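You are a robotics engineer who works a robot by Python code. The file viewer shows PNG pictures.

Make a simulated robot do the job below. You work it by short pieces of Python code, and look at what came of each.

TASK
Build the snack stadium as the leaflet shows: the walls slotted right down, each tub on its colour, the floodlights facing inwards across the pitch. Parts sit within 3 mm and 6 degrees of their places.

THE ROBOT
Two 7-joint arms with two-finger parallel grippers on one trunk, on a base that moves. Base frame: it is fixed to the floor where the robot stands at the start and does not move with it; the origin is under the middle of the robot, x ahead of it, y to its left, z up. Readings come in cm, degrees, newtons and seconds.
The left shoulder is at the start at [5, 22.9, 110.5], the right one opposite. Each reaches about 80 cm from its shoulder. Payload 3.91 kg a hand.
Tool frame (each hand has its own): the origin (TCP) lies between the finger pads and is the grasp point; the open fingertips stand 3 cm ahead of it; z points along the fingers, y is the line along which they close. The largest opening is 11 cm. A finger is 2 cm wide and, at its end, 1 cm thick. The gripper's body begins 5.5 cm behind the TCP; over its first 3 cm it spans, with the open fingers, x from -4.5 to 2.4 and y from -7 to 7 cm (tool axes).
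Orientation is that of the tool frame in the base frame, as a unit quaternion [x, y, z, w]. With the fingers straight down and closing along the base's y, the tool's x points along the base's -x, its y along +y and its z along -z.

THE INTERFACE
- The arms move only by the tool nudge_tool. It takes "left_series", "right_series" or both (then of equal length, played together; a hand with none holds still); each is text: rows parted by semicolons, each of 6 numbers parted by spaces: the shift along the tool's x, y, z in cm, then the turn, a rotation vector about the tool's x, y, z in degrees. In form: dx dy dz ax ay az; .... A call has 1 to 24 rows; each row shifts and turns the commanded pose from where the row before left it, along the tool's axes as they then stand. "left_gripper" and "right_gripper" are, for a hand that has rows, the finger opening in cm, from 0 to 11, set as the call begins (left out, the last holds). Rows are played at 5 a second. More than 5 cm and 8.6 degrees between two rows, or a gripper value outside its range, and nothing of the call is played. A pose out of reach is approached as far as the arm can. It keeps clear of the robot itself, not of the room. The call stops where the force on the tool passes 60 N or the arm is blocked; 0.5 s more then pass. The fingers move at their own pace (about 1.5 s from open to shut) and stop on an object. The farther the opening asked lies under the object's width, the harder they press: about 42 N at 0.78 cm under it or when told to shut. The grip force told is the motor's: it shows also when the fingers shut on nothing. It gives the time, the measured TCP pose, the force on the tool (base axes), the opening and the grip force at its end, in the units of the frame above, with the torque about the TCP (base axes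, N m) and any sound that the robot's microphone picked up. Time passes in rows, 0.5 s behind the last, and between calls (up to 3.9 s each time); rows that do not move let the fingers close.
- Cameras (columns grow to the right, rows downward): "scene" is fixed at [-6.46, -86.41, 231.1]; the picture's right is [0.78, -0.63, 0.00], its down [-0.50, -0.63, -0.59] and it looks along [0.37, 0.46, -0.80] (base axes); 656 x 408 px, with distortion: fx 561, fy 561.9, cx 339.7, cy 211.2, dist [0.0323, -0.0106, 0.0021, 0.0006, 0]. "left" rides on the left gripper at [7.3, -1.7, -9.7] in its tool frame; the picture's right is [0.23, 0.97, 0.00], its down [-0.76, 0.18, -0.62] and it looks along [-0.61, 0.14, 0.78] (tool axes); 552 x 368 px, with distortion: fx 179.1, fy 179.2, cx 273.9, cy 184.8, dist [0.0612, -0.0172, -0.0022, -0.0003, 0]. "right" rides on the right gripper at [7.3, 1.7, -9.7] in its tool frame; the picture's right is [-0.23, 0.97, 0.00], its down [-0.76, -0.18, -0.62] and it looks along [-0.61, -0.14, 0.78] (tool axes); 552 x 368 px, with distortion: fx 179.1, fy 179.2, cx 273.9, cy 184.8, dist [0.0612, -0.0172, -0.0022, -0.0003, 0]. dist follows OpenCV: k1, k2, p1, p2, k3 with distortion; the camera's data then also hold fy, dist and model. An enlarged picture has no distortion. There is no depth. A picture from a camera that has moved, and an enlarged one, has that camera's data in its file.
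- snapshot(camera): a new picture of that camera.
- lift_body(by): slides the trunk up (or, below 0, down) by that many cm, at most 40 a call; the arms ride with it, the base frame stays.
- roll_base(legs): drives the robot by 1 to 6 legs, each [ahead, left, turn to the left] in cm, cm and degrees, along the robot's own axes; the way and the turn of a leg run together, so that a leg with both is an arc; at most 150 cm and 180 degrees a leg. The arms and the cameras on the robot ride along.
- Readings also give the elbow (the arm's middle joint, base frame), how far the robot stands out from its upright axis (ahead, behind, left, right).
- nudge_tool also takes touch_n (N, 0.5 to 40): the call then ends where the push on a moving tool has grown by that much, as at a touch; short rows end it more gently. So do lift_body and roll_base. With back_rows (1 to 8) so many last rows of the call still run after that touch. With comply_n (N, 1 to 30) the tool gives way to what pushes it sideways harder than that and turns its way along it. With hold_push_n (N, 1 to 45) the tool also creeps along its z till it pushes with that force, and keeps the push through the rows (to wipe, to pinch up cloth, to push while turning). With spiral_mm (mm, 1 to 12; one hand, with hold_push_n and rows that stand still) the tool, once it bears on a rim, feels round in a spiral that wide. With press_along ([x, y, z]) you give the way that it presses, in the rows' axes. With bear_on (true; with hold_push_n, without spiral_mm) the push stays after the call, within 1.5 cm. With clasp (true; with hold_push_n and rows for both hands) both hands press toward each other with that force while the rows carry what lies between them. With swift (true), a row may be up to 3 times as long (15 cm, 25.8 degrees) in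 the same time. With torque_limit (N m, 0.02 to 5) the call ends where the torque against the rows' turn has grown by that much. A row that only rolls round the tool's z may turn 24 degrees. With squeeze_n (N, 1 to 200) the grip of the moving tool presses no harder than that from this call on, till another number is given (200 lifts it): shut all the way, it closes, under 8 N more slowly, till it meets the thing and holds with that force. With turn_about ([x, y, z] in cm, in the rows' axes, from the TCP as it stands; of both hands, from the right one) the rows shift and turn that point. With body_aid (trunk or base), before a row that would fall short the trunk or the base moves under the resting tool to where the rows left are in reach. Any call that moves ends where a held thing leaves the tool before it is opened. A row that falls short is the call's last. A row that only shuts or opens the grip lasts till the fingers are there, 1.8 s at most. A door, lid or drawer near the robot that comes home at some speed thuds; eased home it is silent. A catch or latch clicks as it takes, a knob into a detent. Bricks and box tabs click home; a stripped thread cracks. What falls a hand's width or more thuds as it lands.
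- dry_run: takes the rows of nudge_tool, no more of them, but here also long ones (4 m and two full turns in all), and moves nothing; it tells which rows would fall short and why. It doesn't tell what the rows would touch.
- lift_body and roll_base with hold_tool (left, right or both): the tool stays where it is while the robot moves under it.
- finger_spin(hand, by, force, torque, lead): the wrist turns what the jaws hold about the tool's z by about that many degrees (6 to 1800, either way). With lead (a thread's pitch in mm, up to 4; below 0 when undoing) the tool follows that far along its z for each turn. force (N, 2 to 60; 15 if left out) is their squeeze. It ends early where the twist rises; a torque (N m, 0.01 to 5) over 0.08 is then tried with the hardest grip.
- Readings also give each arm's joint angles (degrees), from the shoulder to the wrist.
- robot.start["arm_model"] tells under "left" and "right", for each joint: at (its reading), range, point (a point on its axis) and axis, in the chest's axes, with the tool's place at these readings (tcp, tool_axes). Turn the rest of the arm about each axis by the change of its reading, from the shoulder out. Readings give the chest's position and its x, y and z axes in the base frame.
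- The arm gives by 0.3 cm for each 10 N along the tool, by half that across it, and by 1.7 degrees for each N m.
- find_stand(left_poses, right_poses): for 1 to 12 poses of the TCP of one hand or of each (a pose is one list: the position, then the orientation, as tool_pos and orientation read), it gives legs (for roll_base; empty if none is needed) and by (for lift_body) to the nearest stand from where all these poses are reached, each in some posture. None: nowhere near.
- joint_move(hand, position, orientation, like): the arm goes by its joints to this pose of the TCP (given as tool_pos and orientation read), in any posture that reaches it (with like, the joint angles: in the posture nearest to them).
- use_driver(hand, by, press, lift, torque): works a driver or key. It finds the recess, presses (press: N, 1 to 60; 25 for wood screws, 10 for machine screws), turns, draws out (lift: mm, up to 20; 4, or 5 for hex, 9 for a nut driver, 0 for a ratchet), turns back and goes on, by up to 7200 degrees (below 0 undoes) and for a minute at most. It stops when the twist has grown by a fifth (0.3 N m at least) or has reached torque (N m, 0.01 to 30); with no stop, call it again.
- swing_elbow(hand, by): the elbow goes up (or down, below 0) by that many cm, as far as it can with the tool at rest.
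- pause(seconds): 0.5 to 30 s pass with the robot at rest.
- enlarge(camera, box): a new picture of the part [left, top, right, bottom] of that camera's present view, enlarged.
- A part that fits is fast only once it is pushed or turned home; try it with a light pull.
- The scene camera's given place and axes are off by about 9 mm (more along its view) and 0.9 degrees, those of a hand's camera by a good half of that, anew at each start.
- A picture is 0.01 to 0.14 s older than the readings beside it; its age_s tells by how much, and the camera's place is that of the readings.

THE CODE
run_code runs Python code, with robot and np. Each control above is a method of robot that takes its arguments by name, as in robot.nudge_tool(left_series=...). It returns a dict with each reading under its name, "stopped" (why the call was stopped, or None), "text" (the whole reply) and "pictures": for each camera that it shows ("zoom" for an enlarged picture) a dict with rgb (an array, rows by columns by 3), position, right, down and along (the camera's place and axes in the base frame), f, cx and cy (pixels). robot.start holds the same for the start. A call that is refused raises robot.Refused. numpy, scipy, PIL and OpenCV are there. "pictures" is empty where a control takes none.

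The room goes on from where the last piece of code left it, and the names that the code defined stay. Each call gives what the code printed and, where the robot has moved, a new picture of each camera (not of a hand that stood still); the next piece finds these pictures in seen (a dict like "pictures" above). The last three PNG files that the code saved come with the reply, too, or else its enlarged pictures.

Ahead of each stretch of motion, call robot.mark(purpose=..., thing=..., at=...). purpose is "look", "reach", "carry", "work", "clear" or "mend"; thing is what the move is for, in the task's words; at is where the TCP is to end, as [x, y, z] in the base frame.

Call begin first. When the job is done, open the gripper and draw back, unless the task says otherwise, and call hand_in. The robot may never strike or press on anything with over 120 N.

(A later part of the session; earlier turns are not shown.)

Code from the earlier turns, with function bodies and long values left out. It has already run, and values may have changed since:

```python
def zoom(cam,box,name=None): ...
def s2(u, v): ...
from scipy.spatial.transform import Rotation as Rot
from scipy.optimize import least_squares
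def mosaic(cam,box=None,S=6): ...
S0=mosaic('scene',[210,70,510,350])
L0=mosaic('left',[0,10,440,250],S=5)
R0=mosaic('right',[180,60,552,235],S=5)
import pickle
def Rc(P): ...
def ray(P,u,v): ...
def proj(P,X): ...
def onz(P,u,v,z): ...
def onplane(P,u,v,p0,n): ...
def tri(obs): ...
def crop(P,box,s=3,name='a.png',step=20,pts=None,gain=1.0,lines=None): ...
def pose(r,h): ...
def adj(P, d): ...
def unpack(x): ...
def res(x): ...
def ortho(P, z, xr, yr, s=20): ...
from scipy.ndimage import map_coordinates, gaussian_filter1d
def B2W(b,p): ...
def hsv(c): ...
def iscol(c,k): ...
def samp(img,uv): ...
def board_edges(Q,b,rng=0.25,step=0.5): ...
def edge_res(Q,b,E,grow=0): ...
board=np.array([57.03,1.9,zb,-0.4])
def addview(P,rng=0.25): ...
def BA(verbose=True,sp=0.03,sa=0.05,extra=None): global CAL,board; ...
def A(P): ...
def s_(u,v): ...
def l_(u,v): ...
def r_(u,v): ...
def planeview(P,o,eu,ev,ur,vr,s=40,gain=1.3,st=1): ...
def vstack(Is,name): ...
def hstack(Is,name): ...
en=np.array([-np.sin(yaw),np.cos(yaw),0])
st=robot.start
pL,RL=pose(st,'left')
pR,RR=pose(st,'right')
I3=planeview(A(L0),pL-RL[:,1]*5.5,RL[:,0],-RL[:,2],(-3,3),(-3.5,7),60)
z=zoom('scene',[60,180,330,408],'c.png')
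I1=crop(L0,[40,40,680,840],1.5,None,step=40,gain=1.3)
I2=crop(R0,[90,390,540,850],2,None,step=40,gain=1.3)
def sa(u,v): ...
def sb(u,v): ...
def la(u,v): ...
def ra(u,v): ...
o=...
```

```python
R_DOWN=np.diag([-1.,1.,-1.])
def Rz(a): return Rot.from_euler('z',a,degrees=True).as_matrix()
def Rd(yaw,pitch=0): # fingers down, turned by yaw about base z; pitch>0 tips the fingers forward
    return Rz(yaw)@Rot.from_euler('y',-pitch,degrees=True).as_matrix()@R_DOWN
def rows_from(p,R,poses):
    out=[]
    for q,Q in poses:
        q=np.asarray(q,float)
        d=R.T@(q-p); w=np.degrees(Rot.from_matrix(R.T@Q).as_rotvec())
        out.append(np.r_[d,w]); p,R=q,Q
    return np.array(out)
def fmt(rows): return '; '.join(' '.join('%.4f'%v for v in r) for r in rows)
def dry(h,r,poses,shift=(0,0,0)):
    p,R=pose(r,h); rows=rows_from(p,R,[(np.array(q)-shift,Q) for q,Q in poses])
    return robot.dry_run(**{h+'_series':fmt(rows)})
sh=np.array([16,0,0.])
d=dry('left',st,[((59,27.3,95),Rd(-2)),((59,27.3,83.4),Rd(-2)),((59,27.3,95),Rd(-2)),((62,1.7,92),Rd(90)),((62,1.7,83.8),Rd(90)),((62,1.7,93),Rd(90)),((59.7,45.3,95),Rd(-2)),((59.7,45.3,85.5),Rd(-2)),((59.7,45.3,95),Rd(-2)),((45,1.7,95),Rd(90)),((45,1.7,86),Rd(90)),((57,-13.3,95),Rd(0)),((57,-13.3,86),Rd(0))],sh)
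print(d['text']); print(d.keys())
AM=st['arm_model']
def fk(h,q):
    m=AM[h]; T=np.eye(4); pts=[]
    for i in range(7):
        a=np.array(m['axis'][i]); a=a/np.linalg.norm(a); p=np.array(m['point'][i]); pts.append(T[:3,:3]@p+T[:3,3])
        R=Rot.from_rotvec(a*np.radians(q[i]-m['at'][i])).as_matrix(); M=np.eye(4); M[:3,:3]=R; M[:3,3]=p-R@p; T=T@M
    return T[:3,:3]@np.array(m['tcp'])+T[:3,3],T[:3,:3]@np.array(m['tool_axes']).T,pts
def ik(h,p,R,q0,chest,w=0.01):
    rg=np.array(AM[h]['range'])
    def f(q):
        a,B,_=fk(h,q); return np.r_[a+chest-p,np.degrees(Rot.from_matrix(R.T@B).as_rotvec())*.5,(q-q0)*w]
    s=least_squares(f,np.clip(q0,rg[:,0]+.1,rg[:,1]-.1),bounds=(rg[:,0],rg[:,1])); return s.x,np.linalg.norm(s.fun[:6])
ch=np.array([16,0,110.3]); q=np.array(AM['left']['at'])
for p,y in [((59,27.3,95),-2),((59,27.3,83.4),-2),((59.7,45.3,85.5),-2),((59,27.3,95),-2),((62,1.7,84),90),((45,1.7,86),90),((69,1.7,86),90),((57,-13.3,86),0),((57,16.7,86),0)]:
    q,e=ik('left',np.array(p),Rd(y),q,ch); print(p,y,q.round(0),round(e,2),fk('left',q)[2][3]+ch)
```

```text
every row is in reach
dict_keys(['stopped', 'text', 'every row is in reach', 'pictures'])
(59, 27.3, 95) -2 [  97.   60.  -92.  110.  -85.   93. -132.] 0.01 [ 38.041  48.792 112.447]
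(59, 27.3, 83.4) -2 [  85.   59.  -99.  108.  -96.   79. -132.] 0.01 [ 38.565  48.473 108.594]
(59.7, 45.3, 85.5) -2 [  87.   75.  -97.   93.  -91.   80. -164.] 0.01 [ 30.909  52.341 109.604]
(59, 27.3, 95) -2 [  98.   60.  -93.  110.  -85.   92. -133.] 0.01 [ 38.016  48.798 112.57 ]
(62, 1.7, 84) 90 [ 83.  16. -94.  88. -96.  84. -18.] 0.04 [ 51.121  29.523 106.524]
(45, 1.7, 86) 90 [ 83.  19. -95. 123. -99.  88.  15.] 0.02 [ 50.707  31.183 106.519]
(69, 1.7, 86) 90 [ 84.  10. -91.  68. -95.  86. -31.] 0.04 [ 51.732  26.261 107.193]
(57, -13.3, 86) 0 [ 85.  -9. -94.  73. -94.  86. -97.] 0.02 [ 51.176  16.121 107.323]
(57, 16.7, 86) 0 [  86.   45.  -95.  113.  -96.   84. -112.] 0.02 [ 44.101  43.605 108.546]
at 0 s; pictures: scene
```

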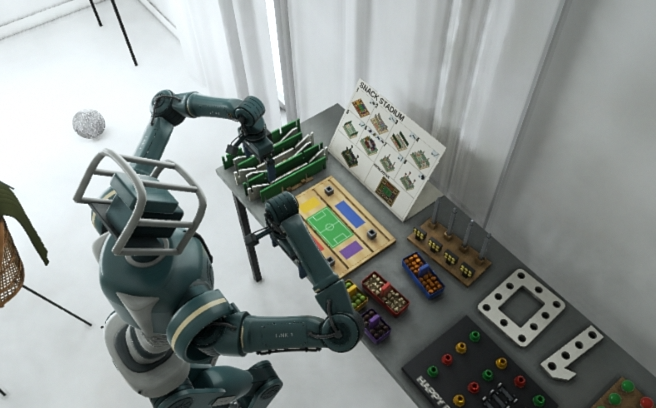

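```python
def show(r):
    ks=[k for k in r if k not in('text','pictures','arm_model')]
    print(r['text'])
robot.mark(purpose='reach',thing='white long wall',at=[58,13.5,112.3])
r=robot.roll_base(legs=[[16,0,0]]); show(r); LAST=r
```

```text
time_s: 1.7
left_tool_pos: [58.13, 13.39, 112.28]
left_orientation: [0.0, 1.0, -0.001, 0.001]
left_ft_force: [0.0, -0.1, 0.3]
left_moment: [-0.04, 0.01, 0.01]
left_finger_gap: 10.99
left_grip_force: 0.0
left_joint angles: [113.0, 34.4, -81.6, 96.7, -67.7, 108.2, -112.7]
left_elbow: [45.55, 38.72, 121.31]
right_tool_pos: [46.85, -17.07, 111.73]
right_orientation: [0.0, 1.0, 0.001, 0.0]
right_ft_force: [0.2, 0.5, 0.6]
right_moment: [0.0, -0.01, -0.02]
right_finger_gap: 11.01
right_grip_force: 0.0
right_joint angles: [104.0, 45.1, -62.2, 121.5, -59.4, 115.2, -94.0]
right_elbow: [43.12, -43.27, 117.16]
trunk travel left (down, up): [-32.5, 17.8]
robot x, y, heading: [16.1, -0.03, -0.3]
stands out: [46.6, 29.5, 45.2, 50.5]
chest position: [16.09, 0.04, 110.52]
chest axes: [[1.0, 0.0, -0.0003], [0.0, 1.0, 0.0], [0.0003, 0.0, 1.0]]
at 2 s; pictures: scene, right, left
```

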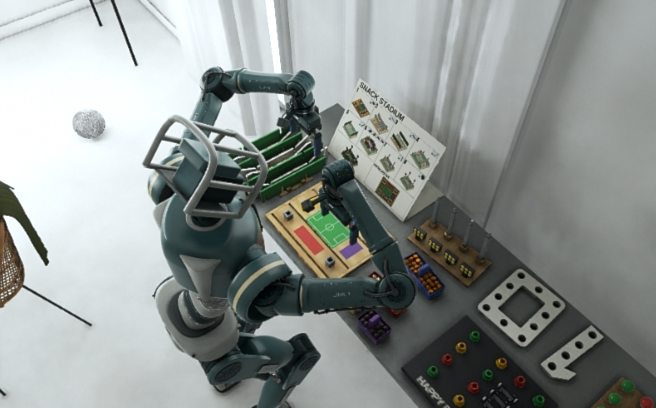

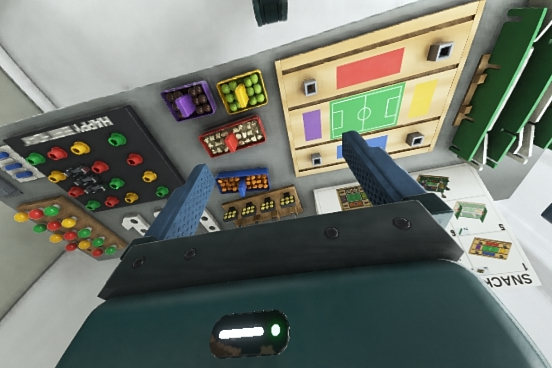

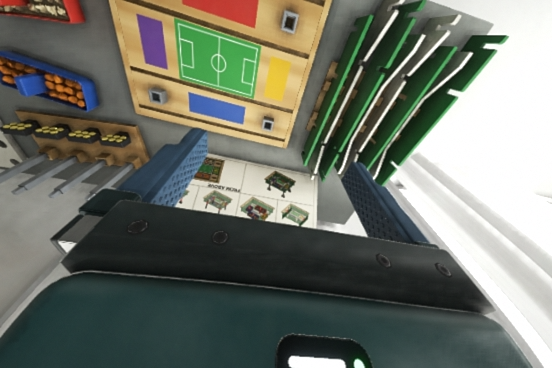

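```python
L1=mosaic('left',[0,0,520,240],S=5)
R1=mosaic('right',[150,0,552,240],S=5)
addview(L1,0.4); addview(R1,0.4)
BA(sp=0.05,sa=0.06)
pickle.dump((L1,R1),open('v1.pkl','wb'))
crop(L1,[1450,0,2600,1000],1.4,'a.png',step=50,gain=1.2)
crop(R1,[0,300,900,1200],1.6,'b.png',step=50,gain=1.2)
```

```text
left 163 edge pts
right 134 edge pts
scene [ 0.237 -0.614  0.451  0.574 -0.759 -0.25 ] +- [0.315 0.281 0.262 0.063 0.098 0.129]
left [-0.206 -0.086  0.293  0.253 -0.398 -0.159] +- [0.219 0.213 0.258 0.056 0.111 0.128]
right [-0.001 -0.138 -0.448 -0.396  0.078  0.437] +- [0.213 0.21  0.256 0.072 0.112 0.13 ]
board [57.016  1.632 79.681 -0.36 ] +- [0.228 0.225 0.242 0.156]
   scene 169 [-0.  0. -0.  0.  0. -0.] 0.11
   left 182 [ 0.071 -0.004 -0.078  0.039  0.034 -0.025] 0.08
   right 76 [-0.077 -0.051  0.017  0.028 -0.079 -0.002] 0.08
   left 163 [-0.082  0.002  0.094 -0.028 -0.05   0.019] 0.08
   right 134 [ 0.077  0.045 -0.027 -0.043  0.084  0.017] 0.09
at 2 s; pictures: a.png, b.png
```

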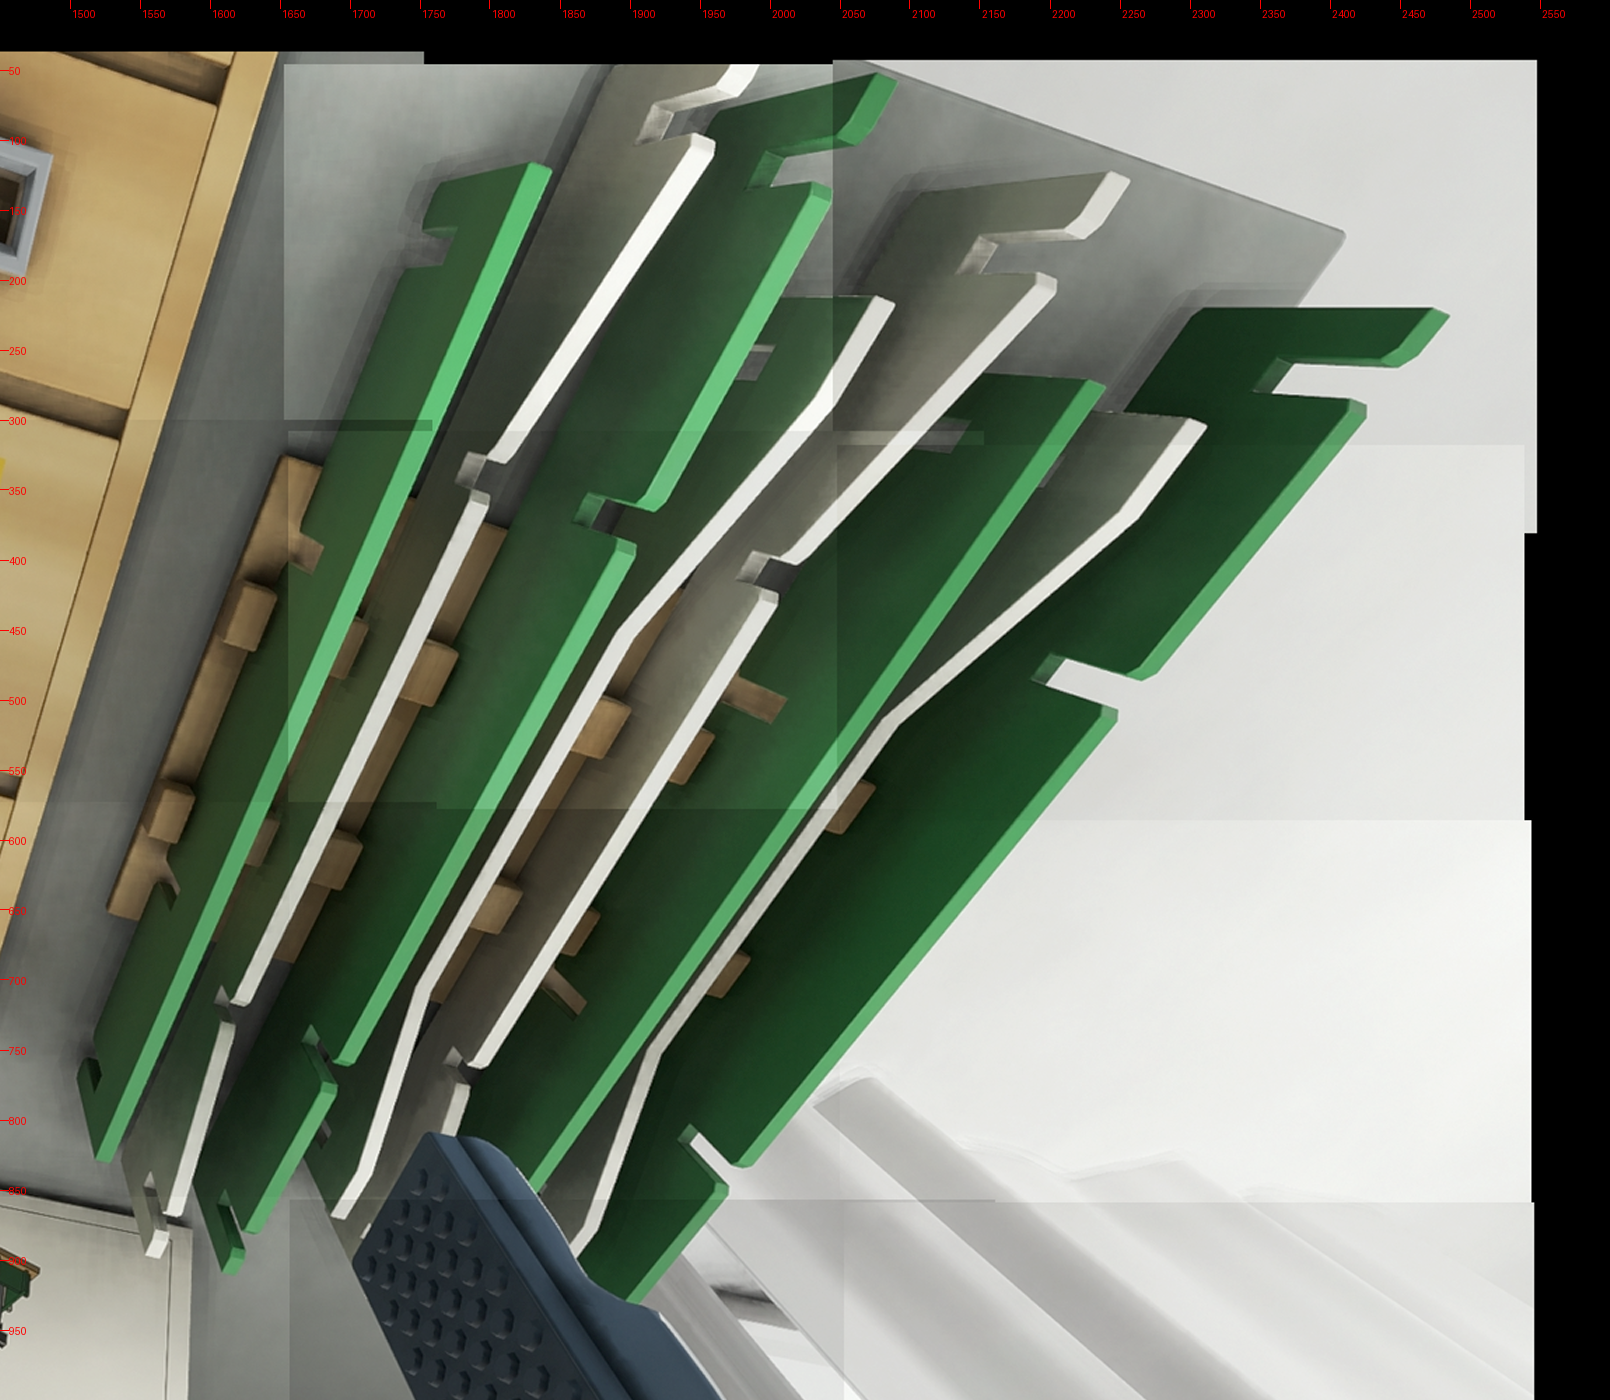

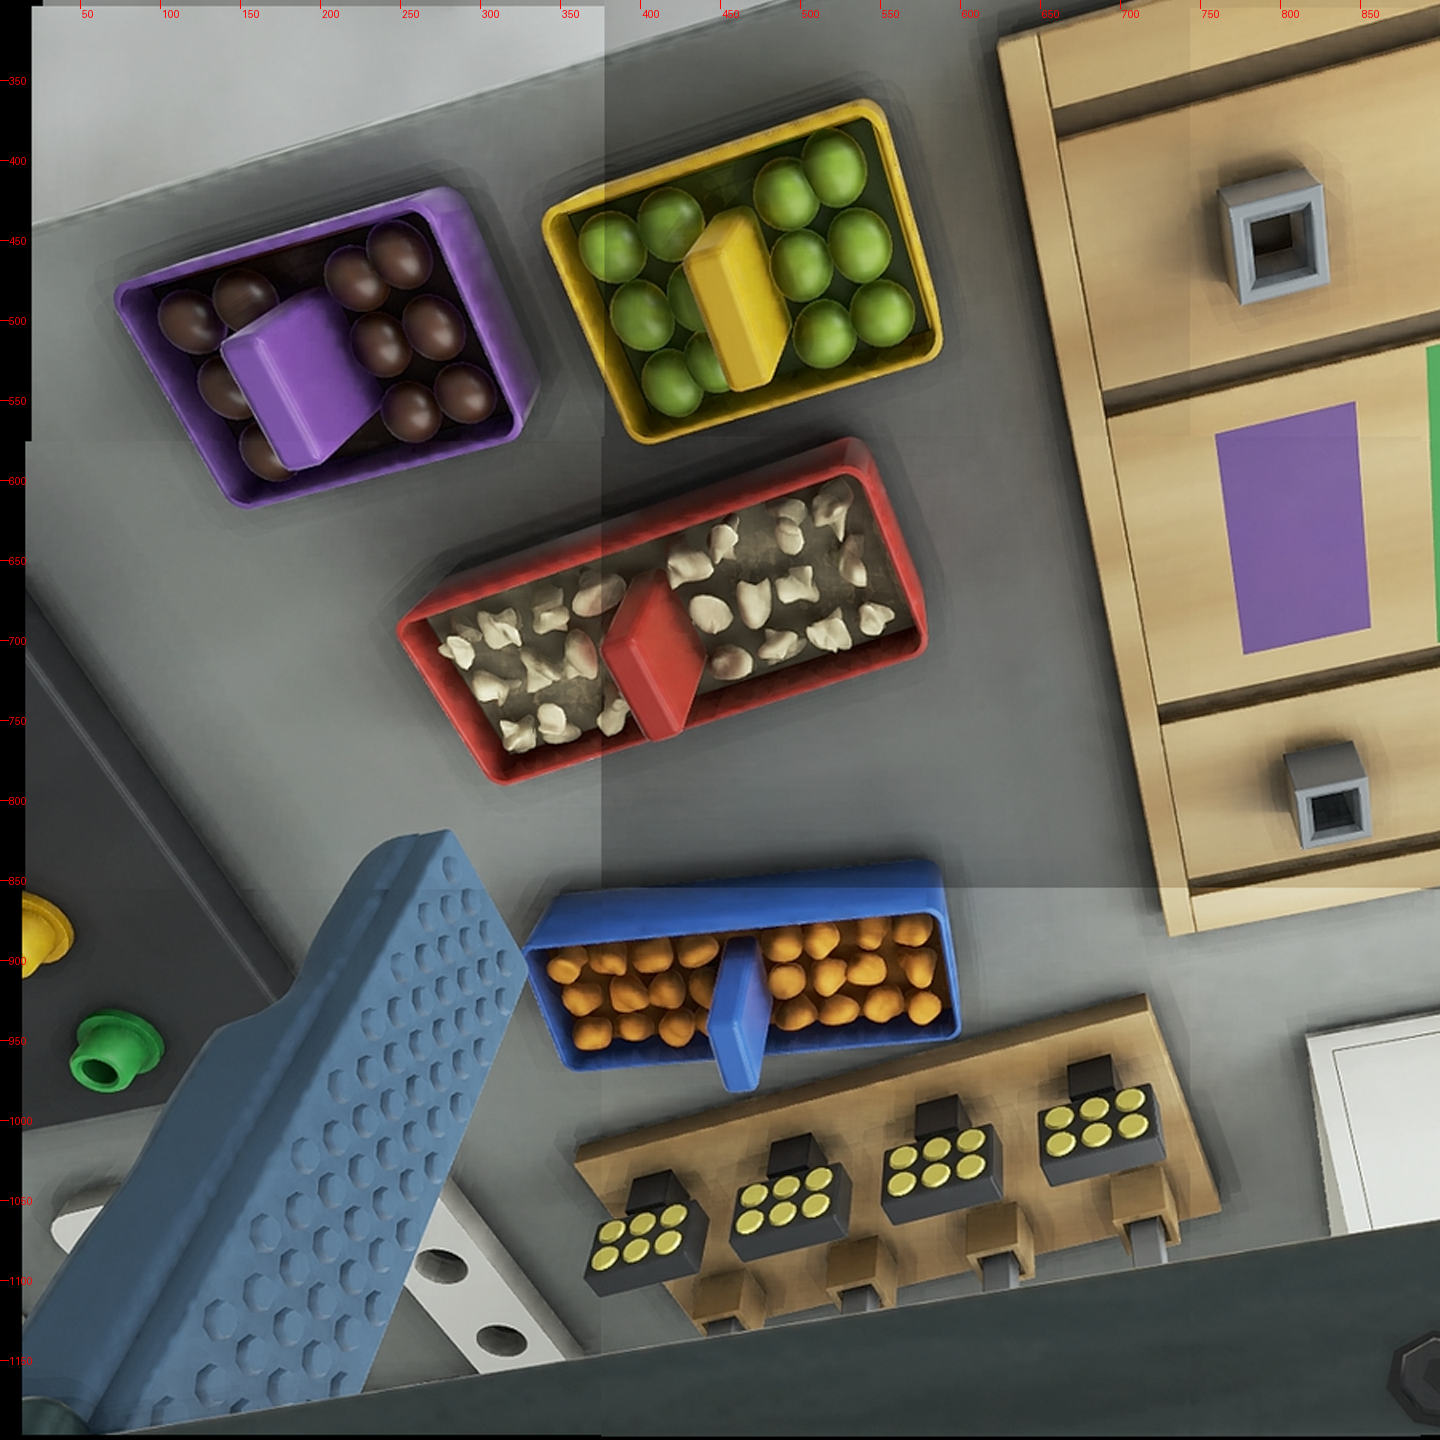

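```python
def inpoly(poly,p):
    x,y=p[:,0][:,None],p[:,1][:,None]; a=poly; b=np.roll(poly,-1,0)
    with np.errstate(all='ignore'):
        c=((a[:,1]>y)!=(b[:,1]>y))&(x<(b[:,0]-a[:,0])*(y-a[:,1])/(b[:,1]-a[:,1])+a[:,0])
    return c.sum(1)%2==1
class Prism:
    # polygon (counter-clockwise) in local x,z ; extruded along local y from y0 to y1
    def __init__(s,poly,y0,y1,minlen=0.5,cross=False):
        s.poly=np.array(poly,float); s.y0,s.y1=y0,y1; s.seg=[]
        a=s.poly; ar=np.sum(a[:,0]*np.roll(a[:,1],-1)-a[:,1]*np.roll(a[:,0],-1))
        if ar<0: s.poly=a=a[::-1]
        b=np.roll(a,-1,0); ns=[]
        for p,q in zip(a,b):
            d=q-p; L=np.linalg.norm(d); n=np.array([d[1],0,-d[0]])/L; ns.append(n)
            if L<minlen: continue
            for y,sg in((y0,-1),(y1,1)):
                s.seg.append((np.array([p[0],y,p[1]]),np.array([q[0],y,q[1]]),n,np.array([0,sg,0.])))
        if cross:
            for i,p in enumerate(a):
                if ns[i]@ns[i-1]<0.5: s.seg.append((np.array([p[0],y0,p[1]]),np.array([p[0],y1,p[1]]),ns[i],ns[i-1]))
    def hides(s,T,C,X,eps=0.06):
        p,R=T; c=(C-p)@R; x=(X-p)@R; d=x-c; L=np.linalg.norm(d,axis=1); hid=np.zeros(len(X),bool)
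        lo=np.array([s.poly[:,0].min(),s.y0,s.poly[:,1].min()]); hi=np.array([s.poly[:,0].max(),s.y1,s.poly[:,1].max()])
        with np.errstate(all='ignore'):
            ta=(lo-c)/d; tb=(hi-c)/d
        t0=np.maximum(np.minimum(ta,tb).max(1),0); t1=np.minimum(np.maximum(ta,tb).min(1),1-eps/L)
        ok=np.where(t1>t0)[0]
        for f in np.linspace(.02,.98,9):
            t=t0[ok]+(t1[ok]-t0[ok])*f; q=c+d[ok]*t[:,None]; hid[ok]|=inpoly(s.poly,q[:,[0,2]])
        return hid
def box(x0,x1,y0,y1,z0,z1,**k): return Prism([(x0,z0),(x1,z0),(x1,z1),(x0,z1)],y0,y1,cross=True,**k)
def sym(h): return h+[(-u,z) for u,z in h[::-1]]
TH=0.6
def slot_up(u,ztop1,zbot,ztop2): return [(u+.6,ztop1),(u+.4,ztop1-.2),(u+.4,zbot),(u-.4,zbot),(u-.4,ztop2-.2),(u-.6,ztop2)]
def slot_dn(u,zt): return [(u-.6,0),(u-.4,.2),(u-.4,zt),(u+.4,zt),(u+.4,.2),(u+.6,0)]
WALL={'GL':Prism(sym([(16.25,0),(16.4,.15),(16.4,6.6)]+slot_up(15,6.6,3.55,6.6)+slot_up(8,6.6,3.55,6.6)),-TH/2,TH/2),
'WL':Prism(sym([(16.25,0),(16.4,.15),(16.4,6.6)]+slot_up(15,6.6,3.55,6.6)+slot_up(8,3.8,2.15,3.8)),-TH/2,TH/2),
'GC':Prism(sym(slot_dn(5,3.05)+slot_dn(12,3.05)+[(13.25,0),(13.4,.15),(13.4,6)]),-TH/2,TH/2),
'WC':Prism(sym(slot_dn(5,1.65)+slot_dn(12,3.05)+[(13.25,0),(13.4,.15),(13.4,6),(11.4,6),(5.6,3.2)]),-TH/2,TH/2)}
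def hand_occ(p,R,gap,m=0.25):
    T=(p,R); g=gap/2
    return [(box(-1.15-m,1.15+m,g,g+1.6+m,-5.5,3+m),T),(box(-1.15-m,1.15+m,-g-1.6-m,-g,-5.5,3+m),T),(box(-4.5,2.4+m,-7.3,7.3,-13,-5.4),T)]
def find_edges(Q,parts,T,occ=(),rng=4,step=0.4,thr=5,sig=0.9):
    if not isinstance(parts,(list,tuple)): parts=[parts]
    p,R=T; C=Q['position']; P=[];D=[]; cl=(C-p)@R
    for pr in parts:
        for a,b,n1,n2 in pr.seg:
            L=np.linalg.norm(b-a); d=(b-a)/L; v=cl-(a+b)/2; v/=np.linalg.norm(v)
            if max(v@n1,v@n2)<0.03: continue
            k=max(1,int((L-.3)/step))
            for f in (np.arange(k)+.5)/k: P.append(a+d*(.15+(L-.3)*f)); D.append(d)
    P=np.array(P); D=np.array(D); X=p+P@R.T
    ok=(X-C)@Q['along']>2
    for pr,TT in [(q,T) for q in parts]+list(occ): ok&=~pr.hides(TT,C,X,0.12)
    uv=proj(Q,X); d=proj(Q,X+.05*D@R.T)-uv; dl=np.linalg.norm(d,axis=1); d/=dl[:,None]; n=np.stack([-d[:,1],d[:,0]],1)
    H,W=Q['rgb'].shape[:2]; m=rng+6
    ok&=(uv[:,0]>m)&(uv[:,1]>m)&(uv[:,0]<W-m)&(uv[:,1]<H-m)
    P,D,uv,d,n=P[ok],D[ok],uv[ok],d[ok],n[ok]
    if len(P)==0: return None
    ss=np.arange(-rng-3,rng+3.01,.25); img=Q['rgb']
    c=0
    for o in(-2,-1,0,1,2): c=c+samp(img.astype(np.float32) if False else Q.setdefault('f32',img.astype(np.float32)),uv[:,None]+n[:,None]*ss[None,:,None]+o*d[:,None])/5
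    black=(c.sum(-1)<1).any(1)
    g=np.linalg.norm(gaussian_filter1d(c,sig*4,axis=1,order=1),axis=2)*4
    pk=(g[:,1:-1]>=g[:,:-2])&(g[:,1:-1]>g[:,2:])&(np.abs(ss[1:-1])<=rng)
    sc=np.where(pk&(g[:,1:-1]>thr),np.minimum(g[:,1:-1],4*thr)**.7*np.exp(-.5*(ss[1:-1]/(rng*.6))**2),0)
    i=sc.argmax(1)+1; a=np.arange(len(P)); good=(sc.max(1)>0)&~black
    y0,y1,y2=g[a,i-1],g[a,i],g[a,i+1]; off=ss[i]+.25*.5*(y0-y2)/(y0-2*y1+y2-1e-9)
    return P[good],D[good],(uv+n*off[:,None])[good]
def eres(Q,T,E):
    if E is None or len(E[0])==0: return np.zeros(0)
    p,R=T; P,D,uv=E; X=p+P@R.T; a=proj(Q,X); d=proj(Q,X+.05*D@R.T)-a; d/=np.linalg.norm(d,axis=1)[:,None]
    return (uv[:,1]-a[:,1])*d[:,0]-(uv[:,0]-a[:,0])*d[:,1]
def moveT(T,x): return T[0]+T[1]@x[:3],T[1]@Rot.from_rotvec(np.radians(x[3:6])).as_matrix()
def fit(views,parts,T0,prior=(.5,.5,.5,2,2,2),rngs=(8,5,3,2),verbose=True,**k):
    # views: list of (Q,occ)
    x=np.zeros(6); prior=np.array(prior,float)
    for rg in rngs:
        Es=[find_edges(Q,parts,moveT(T0,x),occ,rg*Q.get('rs',1),**k) for Q,occ in views]
        f=lambda x: np.concatenate([eres(Q,moveT(T0,x),E)/.7 for (Q,_),E in zip(views,Es)]+[x/prior])
        s=least_squares(f,x,loss='cauchy',f_scale=max(1,rg/3)); x=s.x
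    T=moveT(T0,x); sd=np.sqrt(np.diag(np.linalg.inv(s.jac.T@s.jac)))
    if verbose: print(' fit p',T[0],'ypr',Rot.from_matrix(T[1]).as_euler('ZYX',degrees=True),'sd',sd,'n',[0 if E is None else len(E[0]) for E in Es],'med',[round(float(np.median(np.abs(eres(Q,T,E)))),2) for (Q,_),E in zip(views,Es) if E is not None and len(E[0])])
    return T
def lines(Q,parts,T,occ=()):
    if not isinstance(parts,(list,tuple)): parts=[parts]
    p,R=T; C=Q['position']; out=[]
    for pr in parts:
        for a,b,n1,n2 in pr.seg:
            v=(C-p)@R-(a+b)/2
            if max(v@n1,v@n2)<0: continue
            k=max(2,int(np.linalg.norm(b-a)/.25)); X=p+(a+np.linspace(0,1,k)[:,None]*(b-a))@R.T
            ok=(X-C)@Q['along']>1
            for q,TT in [(q,T) for q in parts]+list(occ): ok&=~q.hides(TT,C,X,.12)
            uv=proj(Q,X); out+=[(uv[i],uv[i+1]) for i in range(0,k-1) if ok[i] and ok[i+1] and i%2==0]
    return out
def Vw(P,refit=True,sp=0.1,sa=0.08,rng=0.3):
    # calibrated picture, its own pose noise taken out on the board
    Q=A(P)
    if not refit: return Q
    E=board_edges(Q,board,rng)
    if len(E)<15: print('  few board edges',len(E)); return Q
    s=least_squares(lambda d:np.r_[edge_res(adj(Q,d),board,E,-.12)/.4,d/np.r_[[sp]*3,[sa]*3]],np.zeros(6),loss='soft_l1',f_scale=2)
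    Q=adj(Q,s.x); Q['dd']=s.x; print('  ',P['cam'],len(E),'board pts, shift',s.x,'res',round(float(np.std(s.fun[:-6])*.4),2)); return Q
BA(False,sp=0.1,sa=0.08)
QS0,QL0,QR0,QL1,QR1=[Vw(P) for P in(S0,L0,R0,L1,R1)]
KIND=['GC','WL','GL','WC','WL','GC','WC','GL']
c1=np.array([58.85,24.3,78.6])
WT=[(c1+en*3*i,Rz(-2)) for i in range(8)]
pL1,RL1=pose(LAST,'left'); pR1,RR1=pose(LAST,'right')
for i in range(8):
    oc=[(WALL[KIND[j]],WT[j]) for j in range(8) if j!=i]
    WT[i]=fit([(QS0,oc+hand_occ(pL,RL,11,1)+hand_occ(pR,RR,11,1)),(QL0,oc+hand_occ(pL,RL,11)),(QR0,oc+hand_occ(pR,RR,11)),(QL1,oc+hand_occ(pL1,RL1,11)),(QR1,oc+hand_occ(pR1,RR1,11))],WALL[KIND[i]],WT[i],rngs=(5,3,2))
ls=sum([lines(QL1,WALL[KIND[i]],WT[i],[(WALL[KIND[j]],WT[j]) for j in range(8) if j!=i]) for i in range(8)],[])
crop(QL1,[1450,0,2300,950],2,'a.png',step=50,gain=1.2,lines=ls)
```

```text
scene 161 board pts, shift [ 0.012 -0.006  0.003 -0.002 -0.003  0.004] res 0.11
   left 176 board pts, shift [ 0.066 -0.015 -0.073  0.033  0.027 -0.033] res 0.08
   right 76 board pts, shift [-0.089 -0.071  0.004  0.011 -0.066  0.009] res 0.07
   left 174 board pts, shift [-0.093  0.006  0.107 -0.015 -0.047  0.02 ] res 0.08
   right 133 board pts, shift [ 0.082  0.064 -0.045 -0.021  0.081  0.012] res 0.09
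 fit p [58.807 24.267 78.642] ypr [-1.939  0.018  0.249] sd [0.003 0.004 0.004 0.038 0.025 0.016] n [243, 263, 216, 251, 285] med [0.21, 0.24, 0.38, 0.33, 0.26]
 fit p [58.907 27.267 78.616] ypr [-1.928  0.036  0.242] sd [0.004 0.004 0.005 0.048 0.024 0.013] n [204, 268, 129, 243, 127] med [0.22, 0.14, 0.19, 0.21, 0.31]
 fit p [59.016 30.277 78.615] ypr [-1.954  0.001  0.229] sd [0.003 0.004 0.004 0.043 0.022 0.015] n [200, 279, 166, 267, 131] med [0.19, 0.17, 0.2, 0.22, 0.21]
 fit p [59.118 33.241 78.615] ypr [-1.9    0.034 -0.149] sd [0.005 0.008 0.008 0.11  0.036 0.027] n [97, 175, 48, 158, 28] med [0.27, 0.1, 0.14, 0.15, 0.19]
 fit p [59.211 36.282 78.604] ypr [-1.937  0.014  0.238] sd [0.004 0.006 0.005 0.064 0.028 0.021] n [185, 202, 124, 190, 90] med [0.31, 0.15, 0.23, 0.21, 0.35]
 fit p [59.312 39.252 78.621] ypr [-1.901  0.039 -0.091] sd [0.006 0.018 0.008 0.187 0.045 0.039] n [80, 110, 108, 160, 20] med [0.28, 0.22, 0.1, 0.26, 0.36]
 fit p [59.405 42.229 78.634] ypr [-1.903  0.04  -0.208] sd [0.009 0.015 0.015 0.137 0.065 0.052] n [73, 91, 33, 125, 3] med [0.31, 0.13, 0.14, 0.08, 0.87]
 fit p [59.519 45.306 78.621] ypr [-1.969 -0.032  0.555] sd [0.004 0.01  0.008 0.094 0.033 0.029] n [139, 139, 73, 189, 3] med [0.28, 0.32, 0.27, 0.33, 0.48]
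at 2 s; pictures: a.png
```

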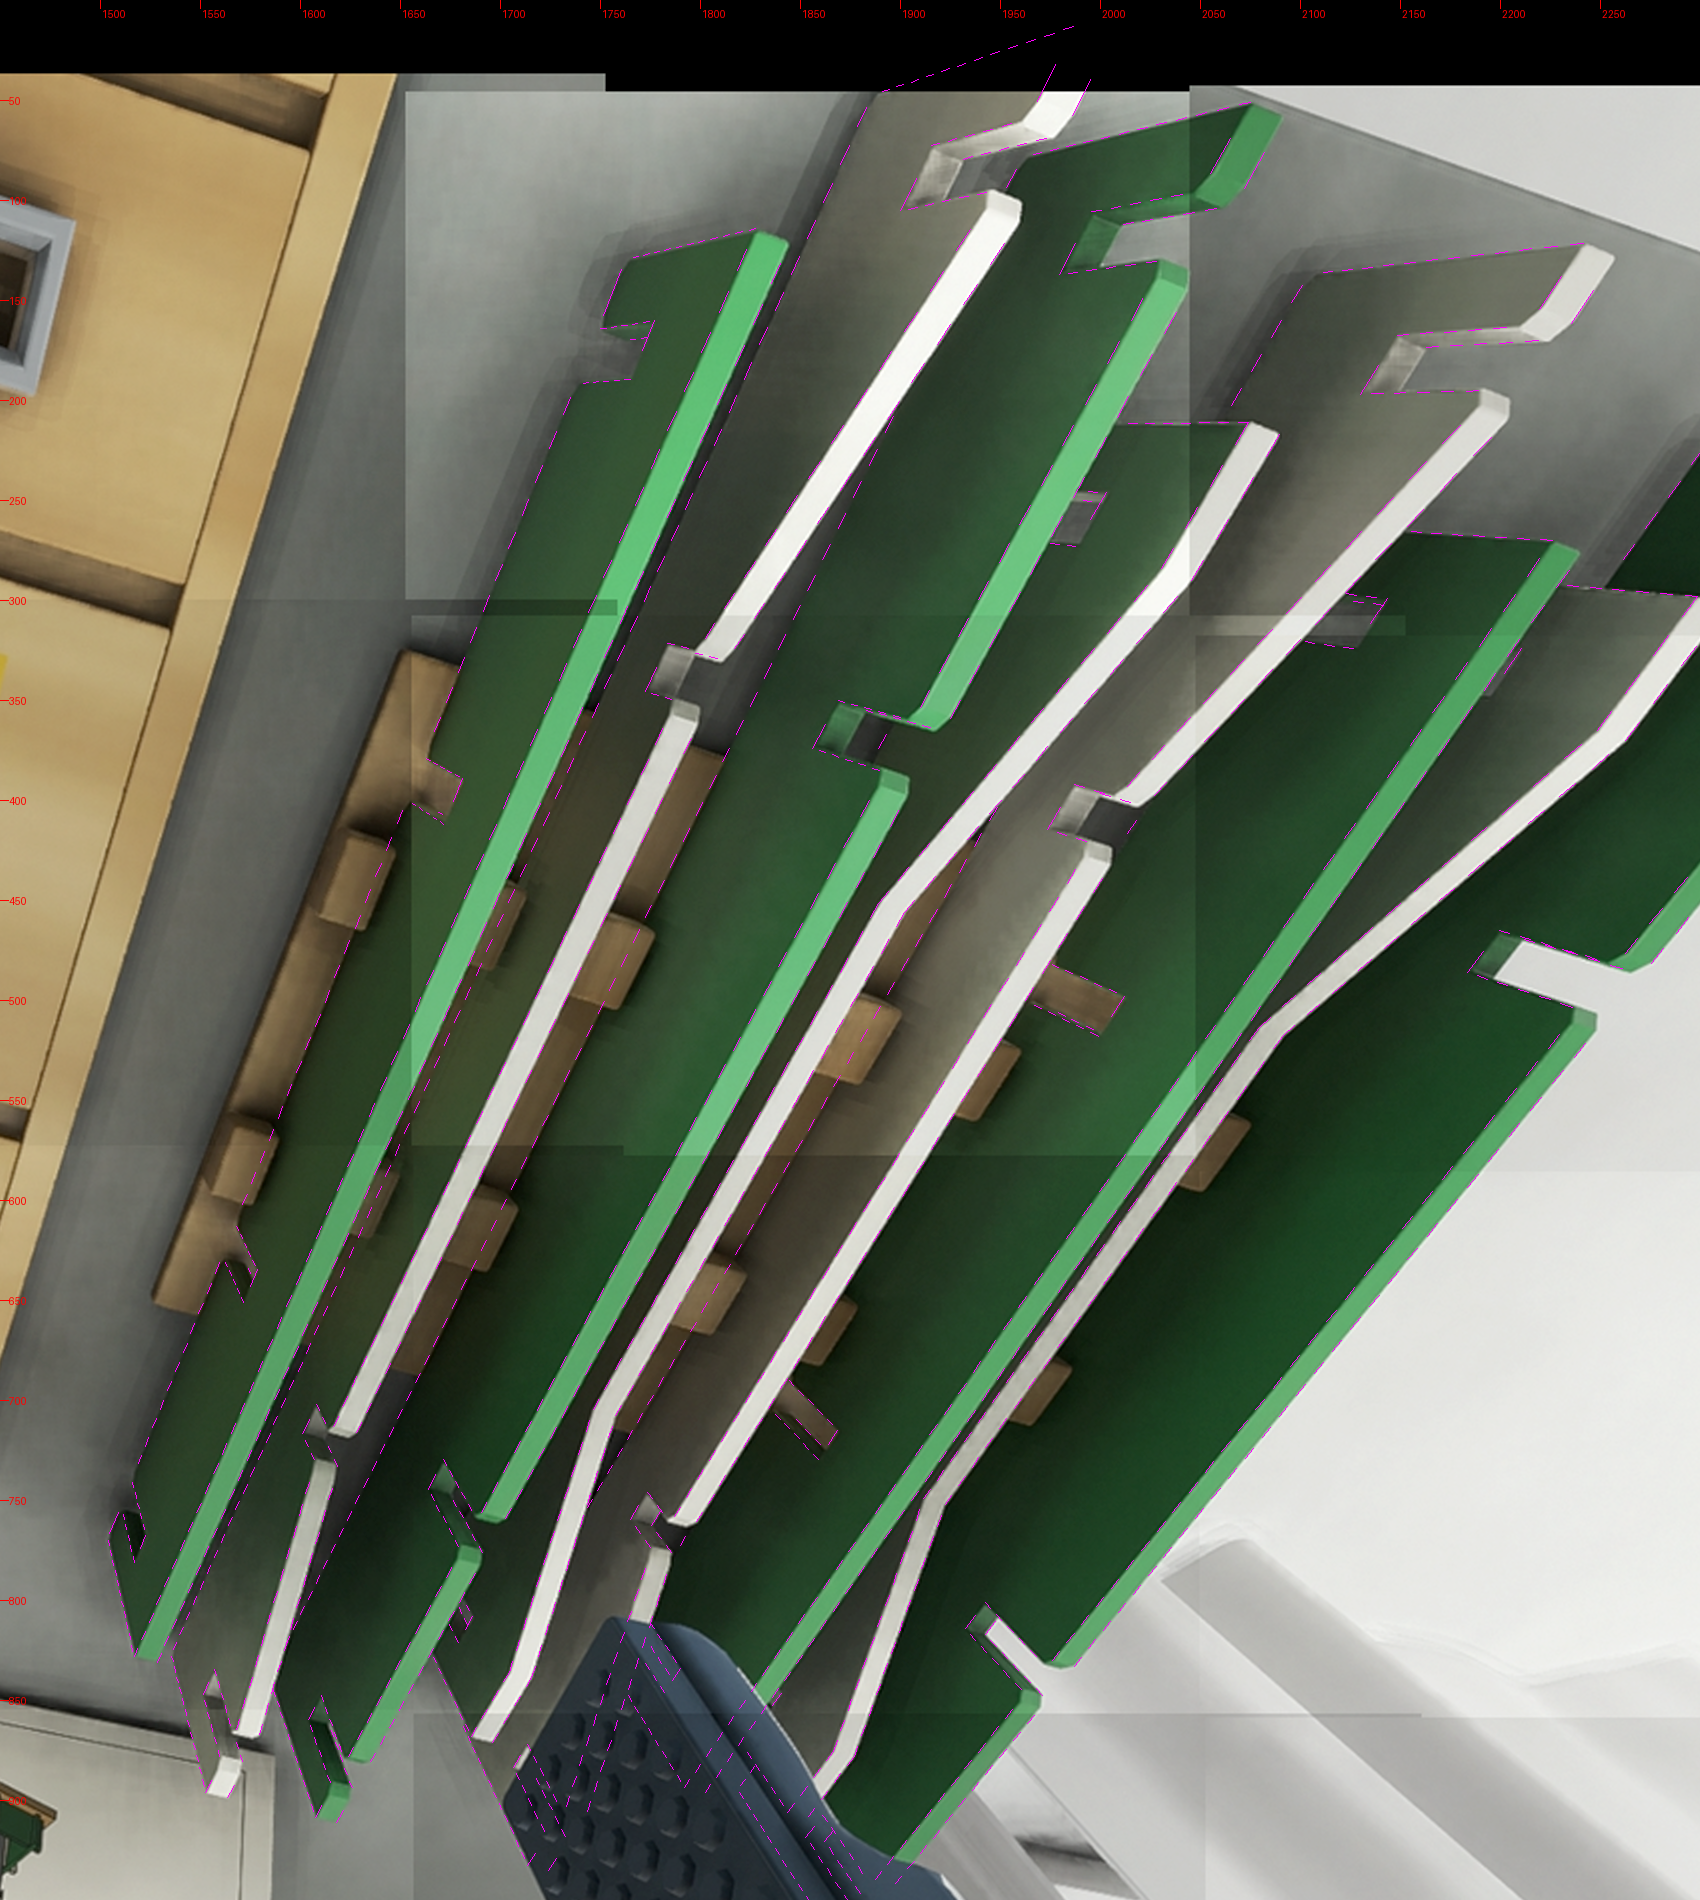

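```python
from scipy.spatial.transform import Slerp
CMD={'left':(np.array([58.07,13.45,112.22]),Rd(0)),'right':(np.array([46.88,-17.06,111.7]),Rd(0))}
GAP={'left':11,'right':11}
def dense(p0,R0,wps,rad=4):
    P=[np.array(p0,float)]+[np.array(w[0],float) for w in wps]; Rs=Rot.from_matrix([R0]+[w[1] for w in wps])
    n=len(P)-1; sl=Slerp(np.arange(n+1),Rs)
    Ls=[max(np.linalg.norm(P[i+1]-P[i]),1e-6) for i in range(n)]
    lin=lambda t: P[min(int(t),n-1)]+(t-min(int(t),n-1))*(P[min(int(t),n-1)+1]-P[min(int(t),n-1)])
    ts=np.linspace(0,n,200*n+1); X=np.array([lin(t) for t in ts])
    for i in range(1,n):
        r=wps[i-1][2] if len(wps[i-1])>2 else rad
        a=min(r/Ls[i-1],.5); b=min(r/Ls[i],.5)
        if r<=0: continue
        for j in np.where((ts>i-a)&(ts<i+b))[0]:
            u=.5*(ts[j]-(i-a))/a if ts[j]<i else .5+.5*(ts[j]-i)/b
            X[j]=(1-u)**2*lin(i-a)+2*u*(1-u)*P[i]+u*u*lin(i+b)
    return X,sl(ts)
def plan(h,wps,v=3.6,w=7.0,n=None,rad=4,start=None):
    p0,R0=start or CMD[h]; X,Rs=dense(p0,R0,wps,rad)
    ds=np.linalg.norm(np.diff(X,axis=0),axis=1); da=np.degrees((Rs[:-1].inv()*Rs[1:]).magnitude())
    c=np.r_[0,np.cumsum(np.maximum(ds/v,da/w)+1e-9)]
    def prof(n):
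        k=np.arange(n); s=np.minimum(1,np.minimum((k+.7)/2.5,(n-k-.5)/3.)); return np.cumsum(s)/s.sum(),s.max()/s.sum()
    if n is None:
        n=1
        while prof(n)[1]*c[-1]>1 and n<24: n+=1
    f,_=prof(n); idx=np.interp(f*c[-1],c,np.arange(len(c)))
    sl=Slerp(np.arange(len(c)),Rs)
    poses=[(np.array([np.interp(i,np.arange(len(c)),X[:,k]) for k in range(3)]),sl(min(i,len(c)-1)).as_matrix()) for i in idx]
    rows=rows_from(p0,R0,poses)
    assert np.linalg.norm(rows[:,:3],axis=1).max()<=5 and np.linalg.norm(rows[:,3:],axis=1).max()<=8.6,(np.linalg.norm(rows[:,:3],axis=1).max(),np.linalg.norm(rows[:,3:],axis=1).max())
    return rows,poses
def ypr(R): return Rot.from_matrix(R@R_DOWN).as_euler('ZYX',degrees=True)
LOG=[]
def report(r,hs):
    for h in hs:
        p,R=pose(r,h); print(h,'pos',p,'ypr',ypr(R),'| minus cmd',p-CMD[h][0],np.degrees(Rot.from_matrix(R@CMD[h][1].T).as_rotvec()),'| F',r[h+'_ft_force'],'M',r[h+'_moment'],'gap',r[h+'_finger_gap'],'grip',r[h+'_grip_force'],'q',r[h+'_joint angles'])
    ex=[l for l in r['text'].split('\n') if not l.startswith(('left_','right_','trunk','robot x','stands','chest'))]
    print('stopped:',r['stopped'],'|',' | '.join(ex),'| chest',r.get('chest position'))
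def play(rows,grip={},**kw):
    global LAST
    a={h+'_series':fmt(x) for h,x in rows.items()}
    for h,g in grip.items(): a[h+'_gripper']=g; GAP[h]=g
    r=robot.nudge_tool(**a,**kw); LAST=r
    for h,x in rows.items():
        p,R=CMD[h]
        for q in x: p,R=moveT((p,R),np.array(q,float))
        CMD[h]=(p,R)
    report(r,list(rows)); LOG.append((dict(CMD),{k:v for k,v in r.items() if k!='pictures'}))
    if r['stopped']:
        for h in rows: CMD[h]=pose(r,h)
    return r
def go(h,wps,grip=None,v=3.6,w=7.,n=None,rad=4,tail=0,check=True,**kw):
    rows,_=plan(h,wps,v,w,n,rad)
    if tail: rows=np.r_[rows,np.zeros((tail,6))]
    if check and len(rows)>4:
        d=robot.dry_run(**{h+'_series':fmt(rows)})
        if 'every row is in reach' not in d['text']: print(d['text']); raise RuntimeError('reach')
    return play({h:rows},{} if grip is None else {h:grip},**kw)
pw,Rw=WT[1]
rl,_=plan('left',[((pw[0],pw[1],96),Rd(-1.93)),((pw[0],pw[1],89.8),Rd(-1.93))])
rr,_=plan('right',[((45.6,-35.5,101),Rd(0))],n=len(rl))
print(len(rl),robot.dry_run(left_series=fmt(rl),right_series=fmt(rr))['text'])
robot.mark(purpose='reach',thing='white long wall',at=[pw[0],pw[1],89.8])
r=play({'left':rl,'right':rr},{'left':1.7,'right':2.6})
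```

```text
11 every row is in reach
left pos [59.03 27.12 89.76] ypr [-1.604 -0.003 -0.229] | minus cmd [ 0.123 -0.147 -0.04 ] [-0.229  0.004  0.326] | F [0.3, 0.0, -0.2] M [0.03, -0.04, 0.0] gap 1.72 grip 0.0 q [92.0, 60.3, -95.6, 110.1, -90.4, 85.9, -131.9]
right pos [ 45.54 -35.61 100.97] ypr [0.    0.    0.115] | minus cmd [-0.06 -0.11 -0.03] [0.115 0.    0.   ] | F [0.1, -0.7, -0.3] M [0.01, -0.02, -0.01] gap 2.55 grip 0.0 q [96.3, 89.1, -75.0, 130.4, -75.7, 106.0, -136.6]
stopped: None | time_s: 4.5 | left joints allow a turn about the tool's z of: [40.0, -300.0] | right joints allow a turn about the tool's z of: [300.0, -30.0] | chest [16.12, 0.04, 110.49]
at 5 s; pictures: scene, right, left
```

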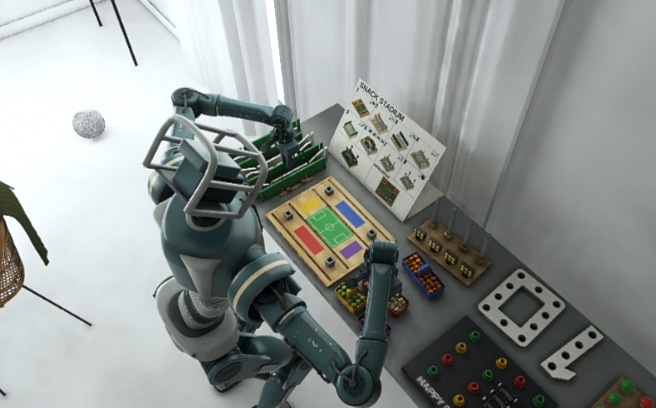

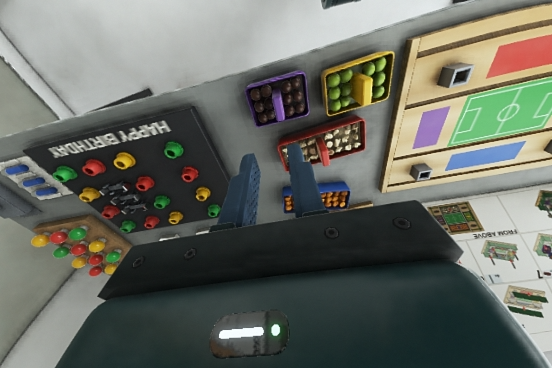

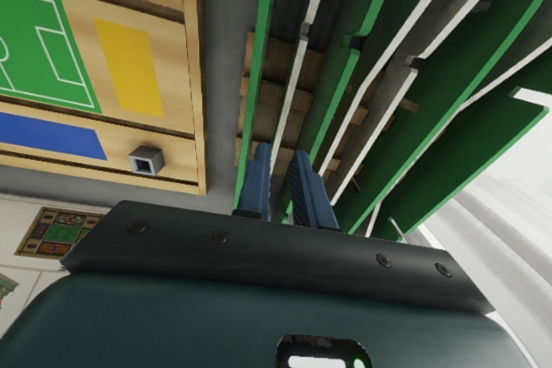

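```python
L2=mosaic('left',[0,0,440,240],S=4)
R2=mosaic('right',[230,20,552,230],S=5)
S2=mosaic('scene',[225,105,400,285])
addview(L2,0.4); addview(R2,0.4); addview(S2,0.3)
BA(sp=0.08,sa=0.07)
QL2=Vw(L2); QS2=Vw(S2)
p,R=pose(LAST,'left')
I1=planeview(A(L2),p+R[:,0]*1.0,R[:,1],-R[:,2],(-4,4),(-4,5),90)
I2=planeview(QS2,p,R[:,1],-R[:,2],(-4,4),(-4,5),90)
I3=planeview(QS2,p-R[:,1]*1.85,-R[:,0],-R[:,2],(-3,3),(-4,5),90)
hstack([I1,I2,I3],'a.png')
```

```text
left 85 edge pts
right 70 edge pts
scene 221 edge pts
scene [ 0.3   -0.55   0.524  0.599 -0.788 -0.325] +- [0.294 0.238 0.253 0.039 0.084 0.11 ]
left [-0.179 -0.095  0.287  0.236 -0.336 -0.216] +- [0.215 0.214 0.26  0.05  0.095 0.114]
right [ 0.002 -0.129 -0.466 -0.365  0.142  0.381] +- [0.211 0.209 0.257 0.057 0.096 0.113]
board [57.008  1.667 79.672 -0.292] +- [0.227 0.216 0.242 0.136]
   scene 169 [0. 0. 0. 0. 0. 0.] 0.13
   left 182 [ 0.059 -0.016 -0.075  0.055  0.012 -0.024] 0.08
   right 76 [-0.095 -0.057  0.061 -0.    -0.083  0.008] 0.08
   left 163 [-0.087  0.001  0.099 -0.005 -0.06   0.03 ] 0.08
   right 134 [ 0.099  0.051 -0.002 -0.061  0.052  0.012] 0.09
   left 85 [ 0.009  0.009  0.002 -0.034  0.027 -0.018] 0.09
   right 70 [-0.002 -0.004 -0.094  0.041  0.031 -0.002] 0.09
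   scene 221 [0. 0. 0. 0. 0. 0.] 0.12
   left 82 board pts, shift [ 0.008  0.006  0.003 -0.038  0.024 -0.02 ] res 0.08
   scene 220 board pts, shift [-0.021 -0.013  0.001 -0.004  0.007 -0.012] res 0.11
at 5 s; pictures: a.png
```

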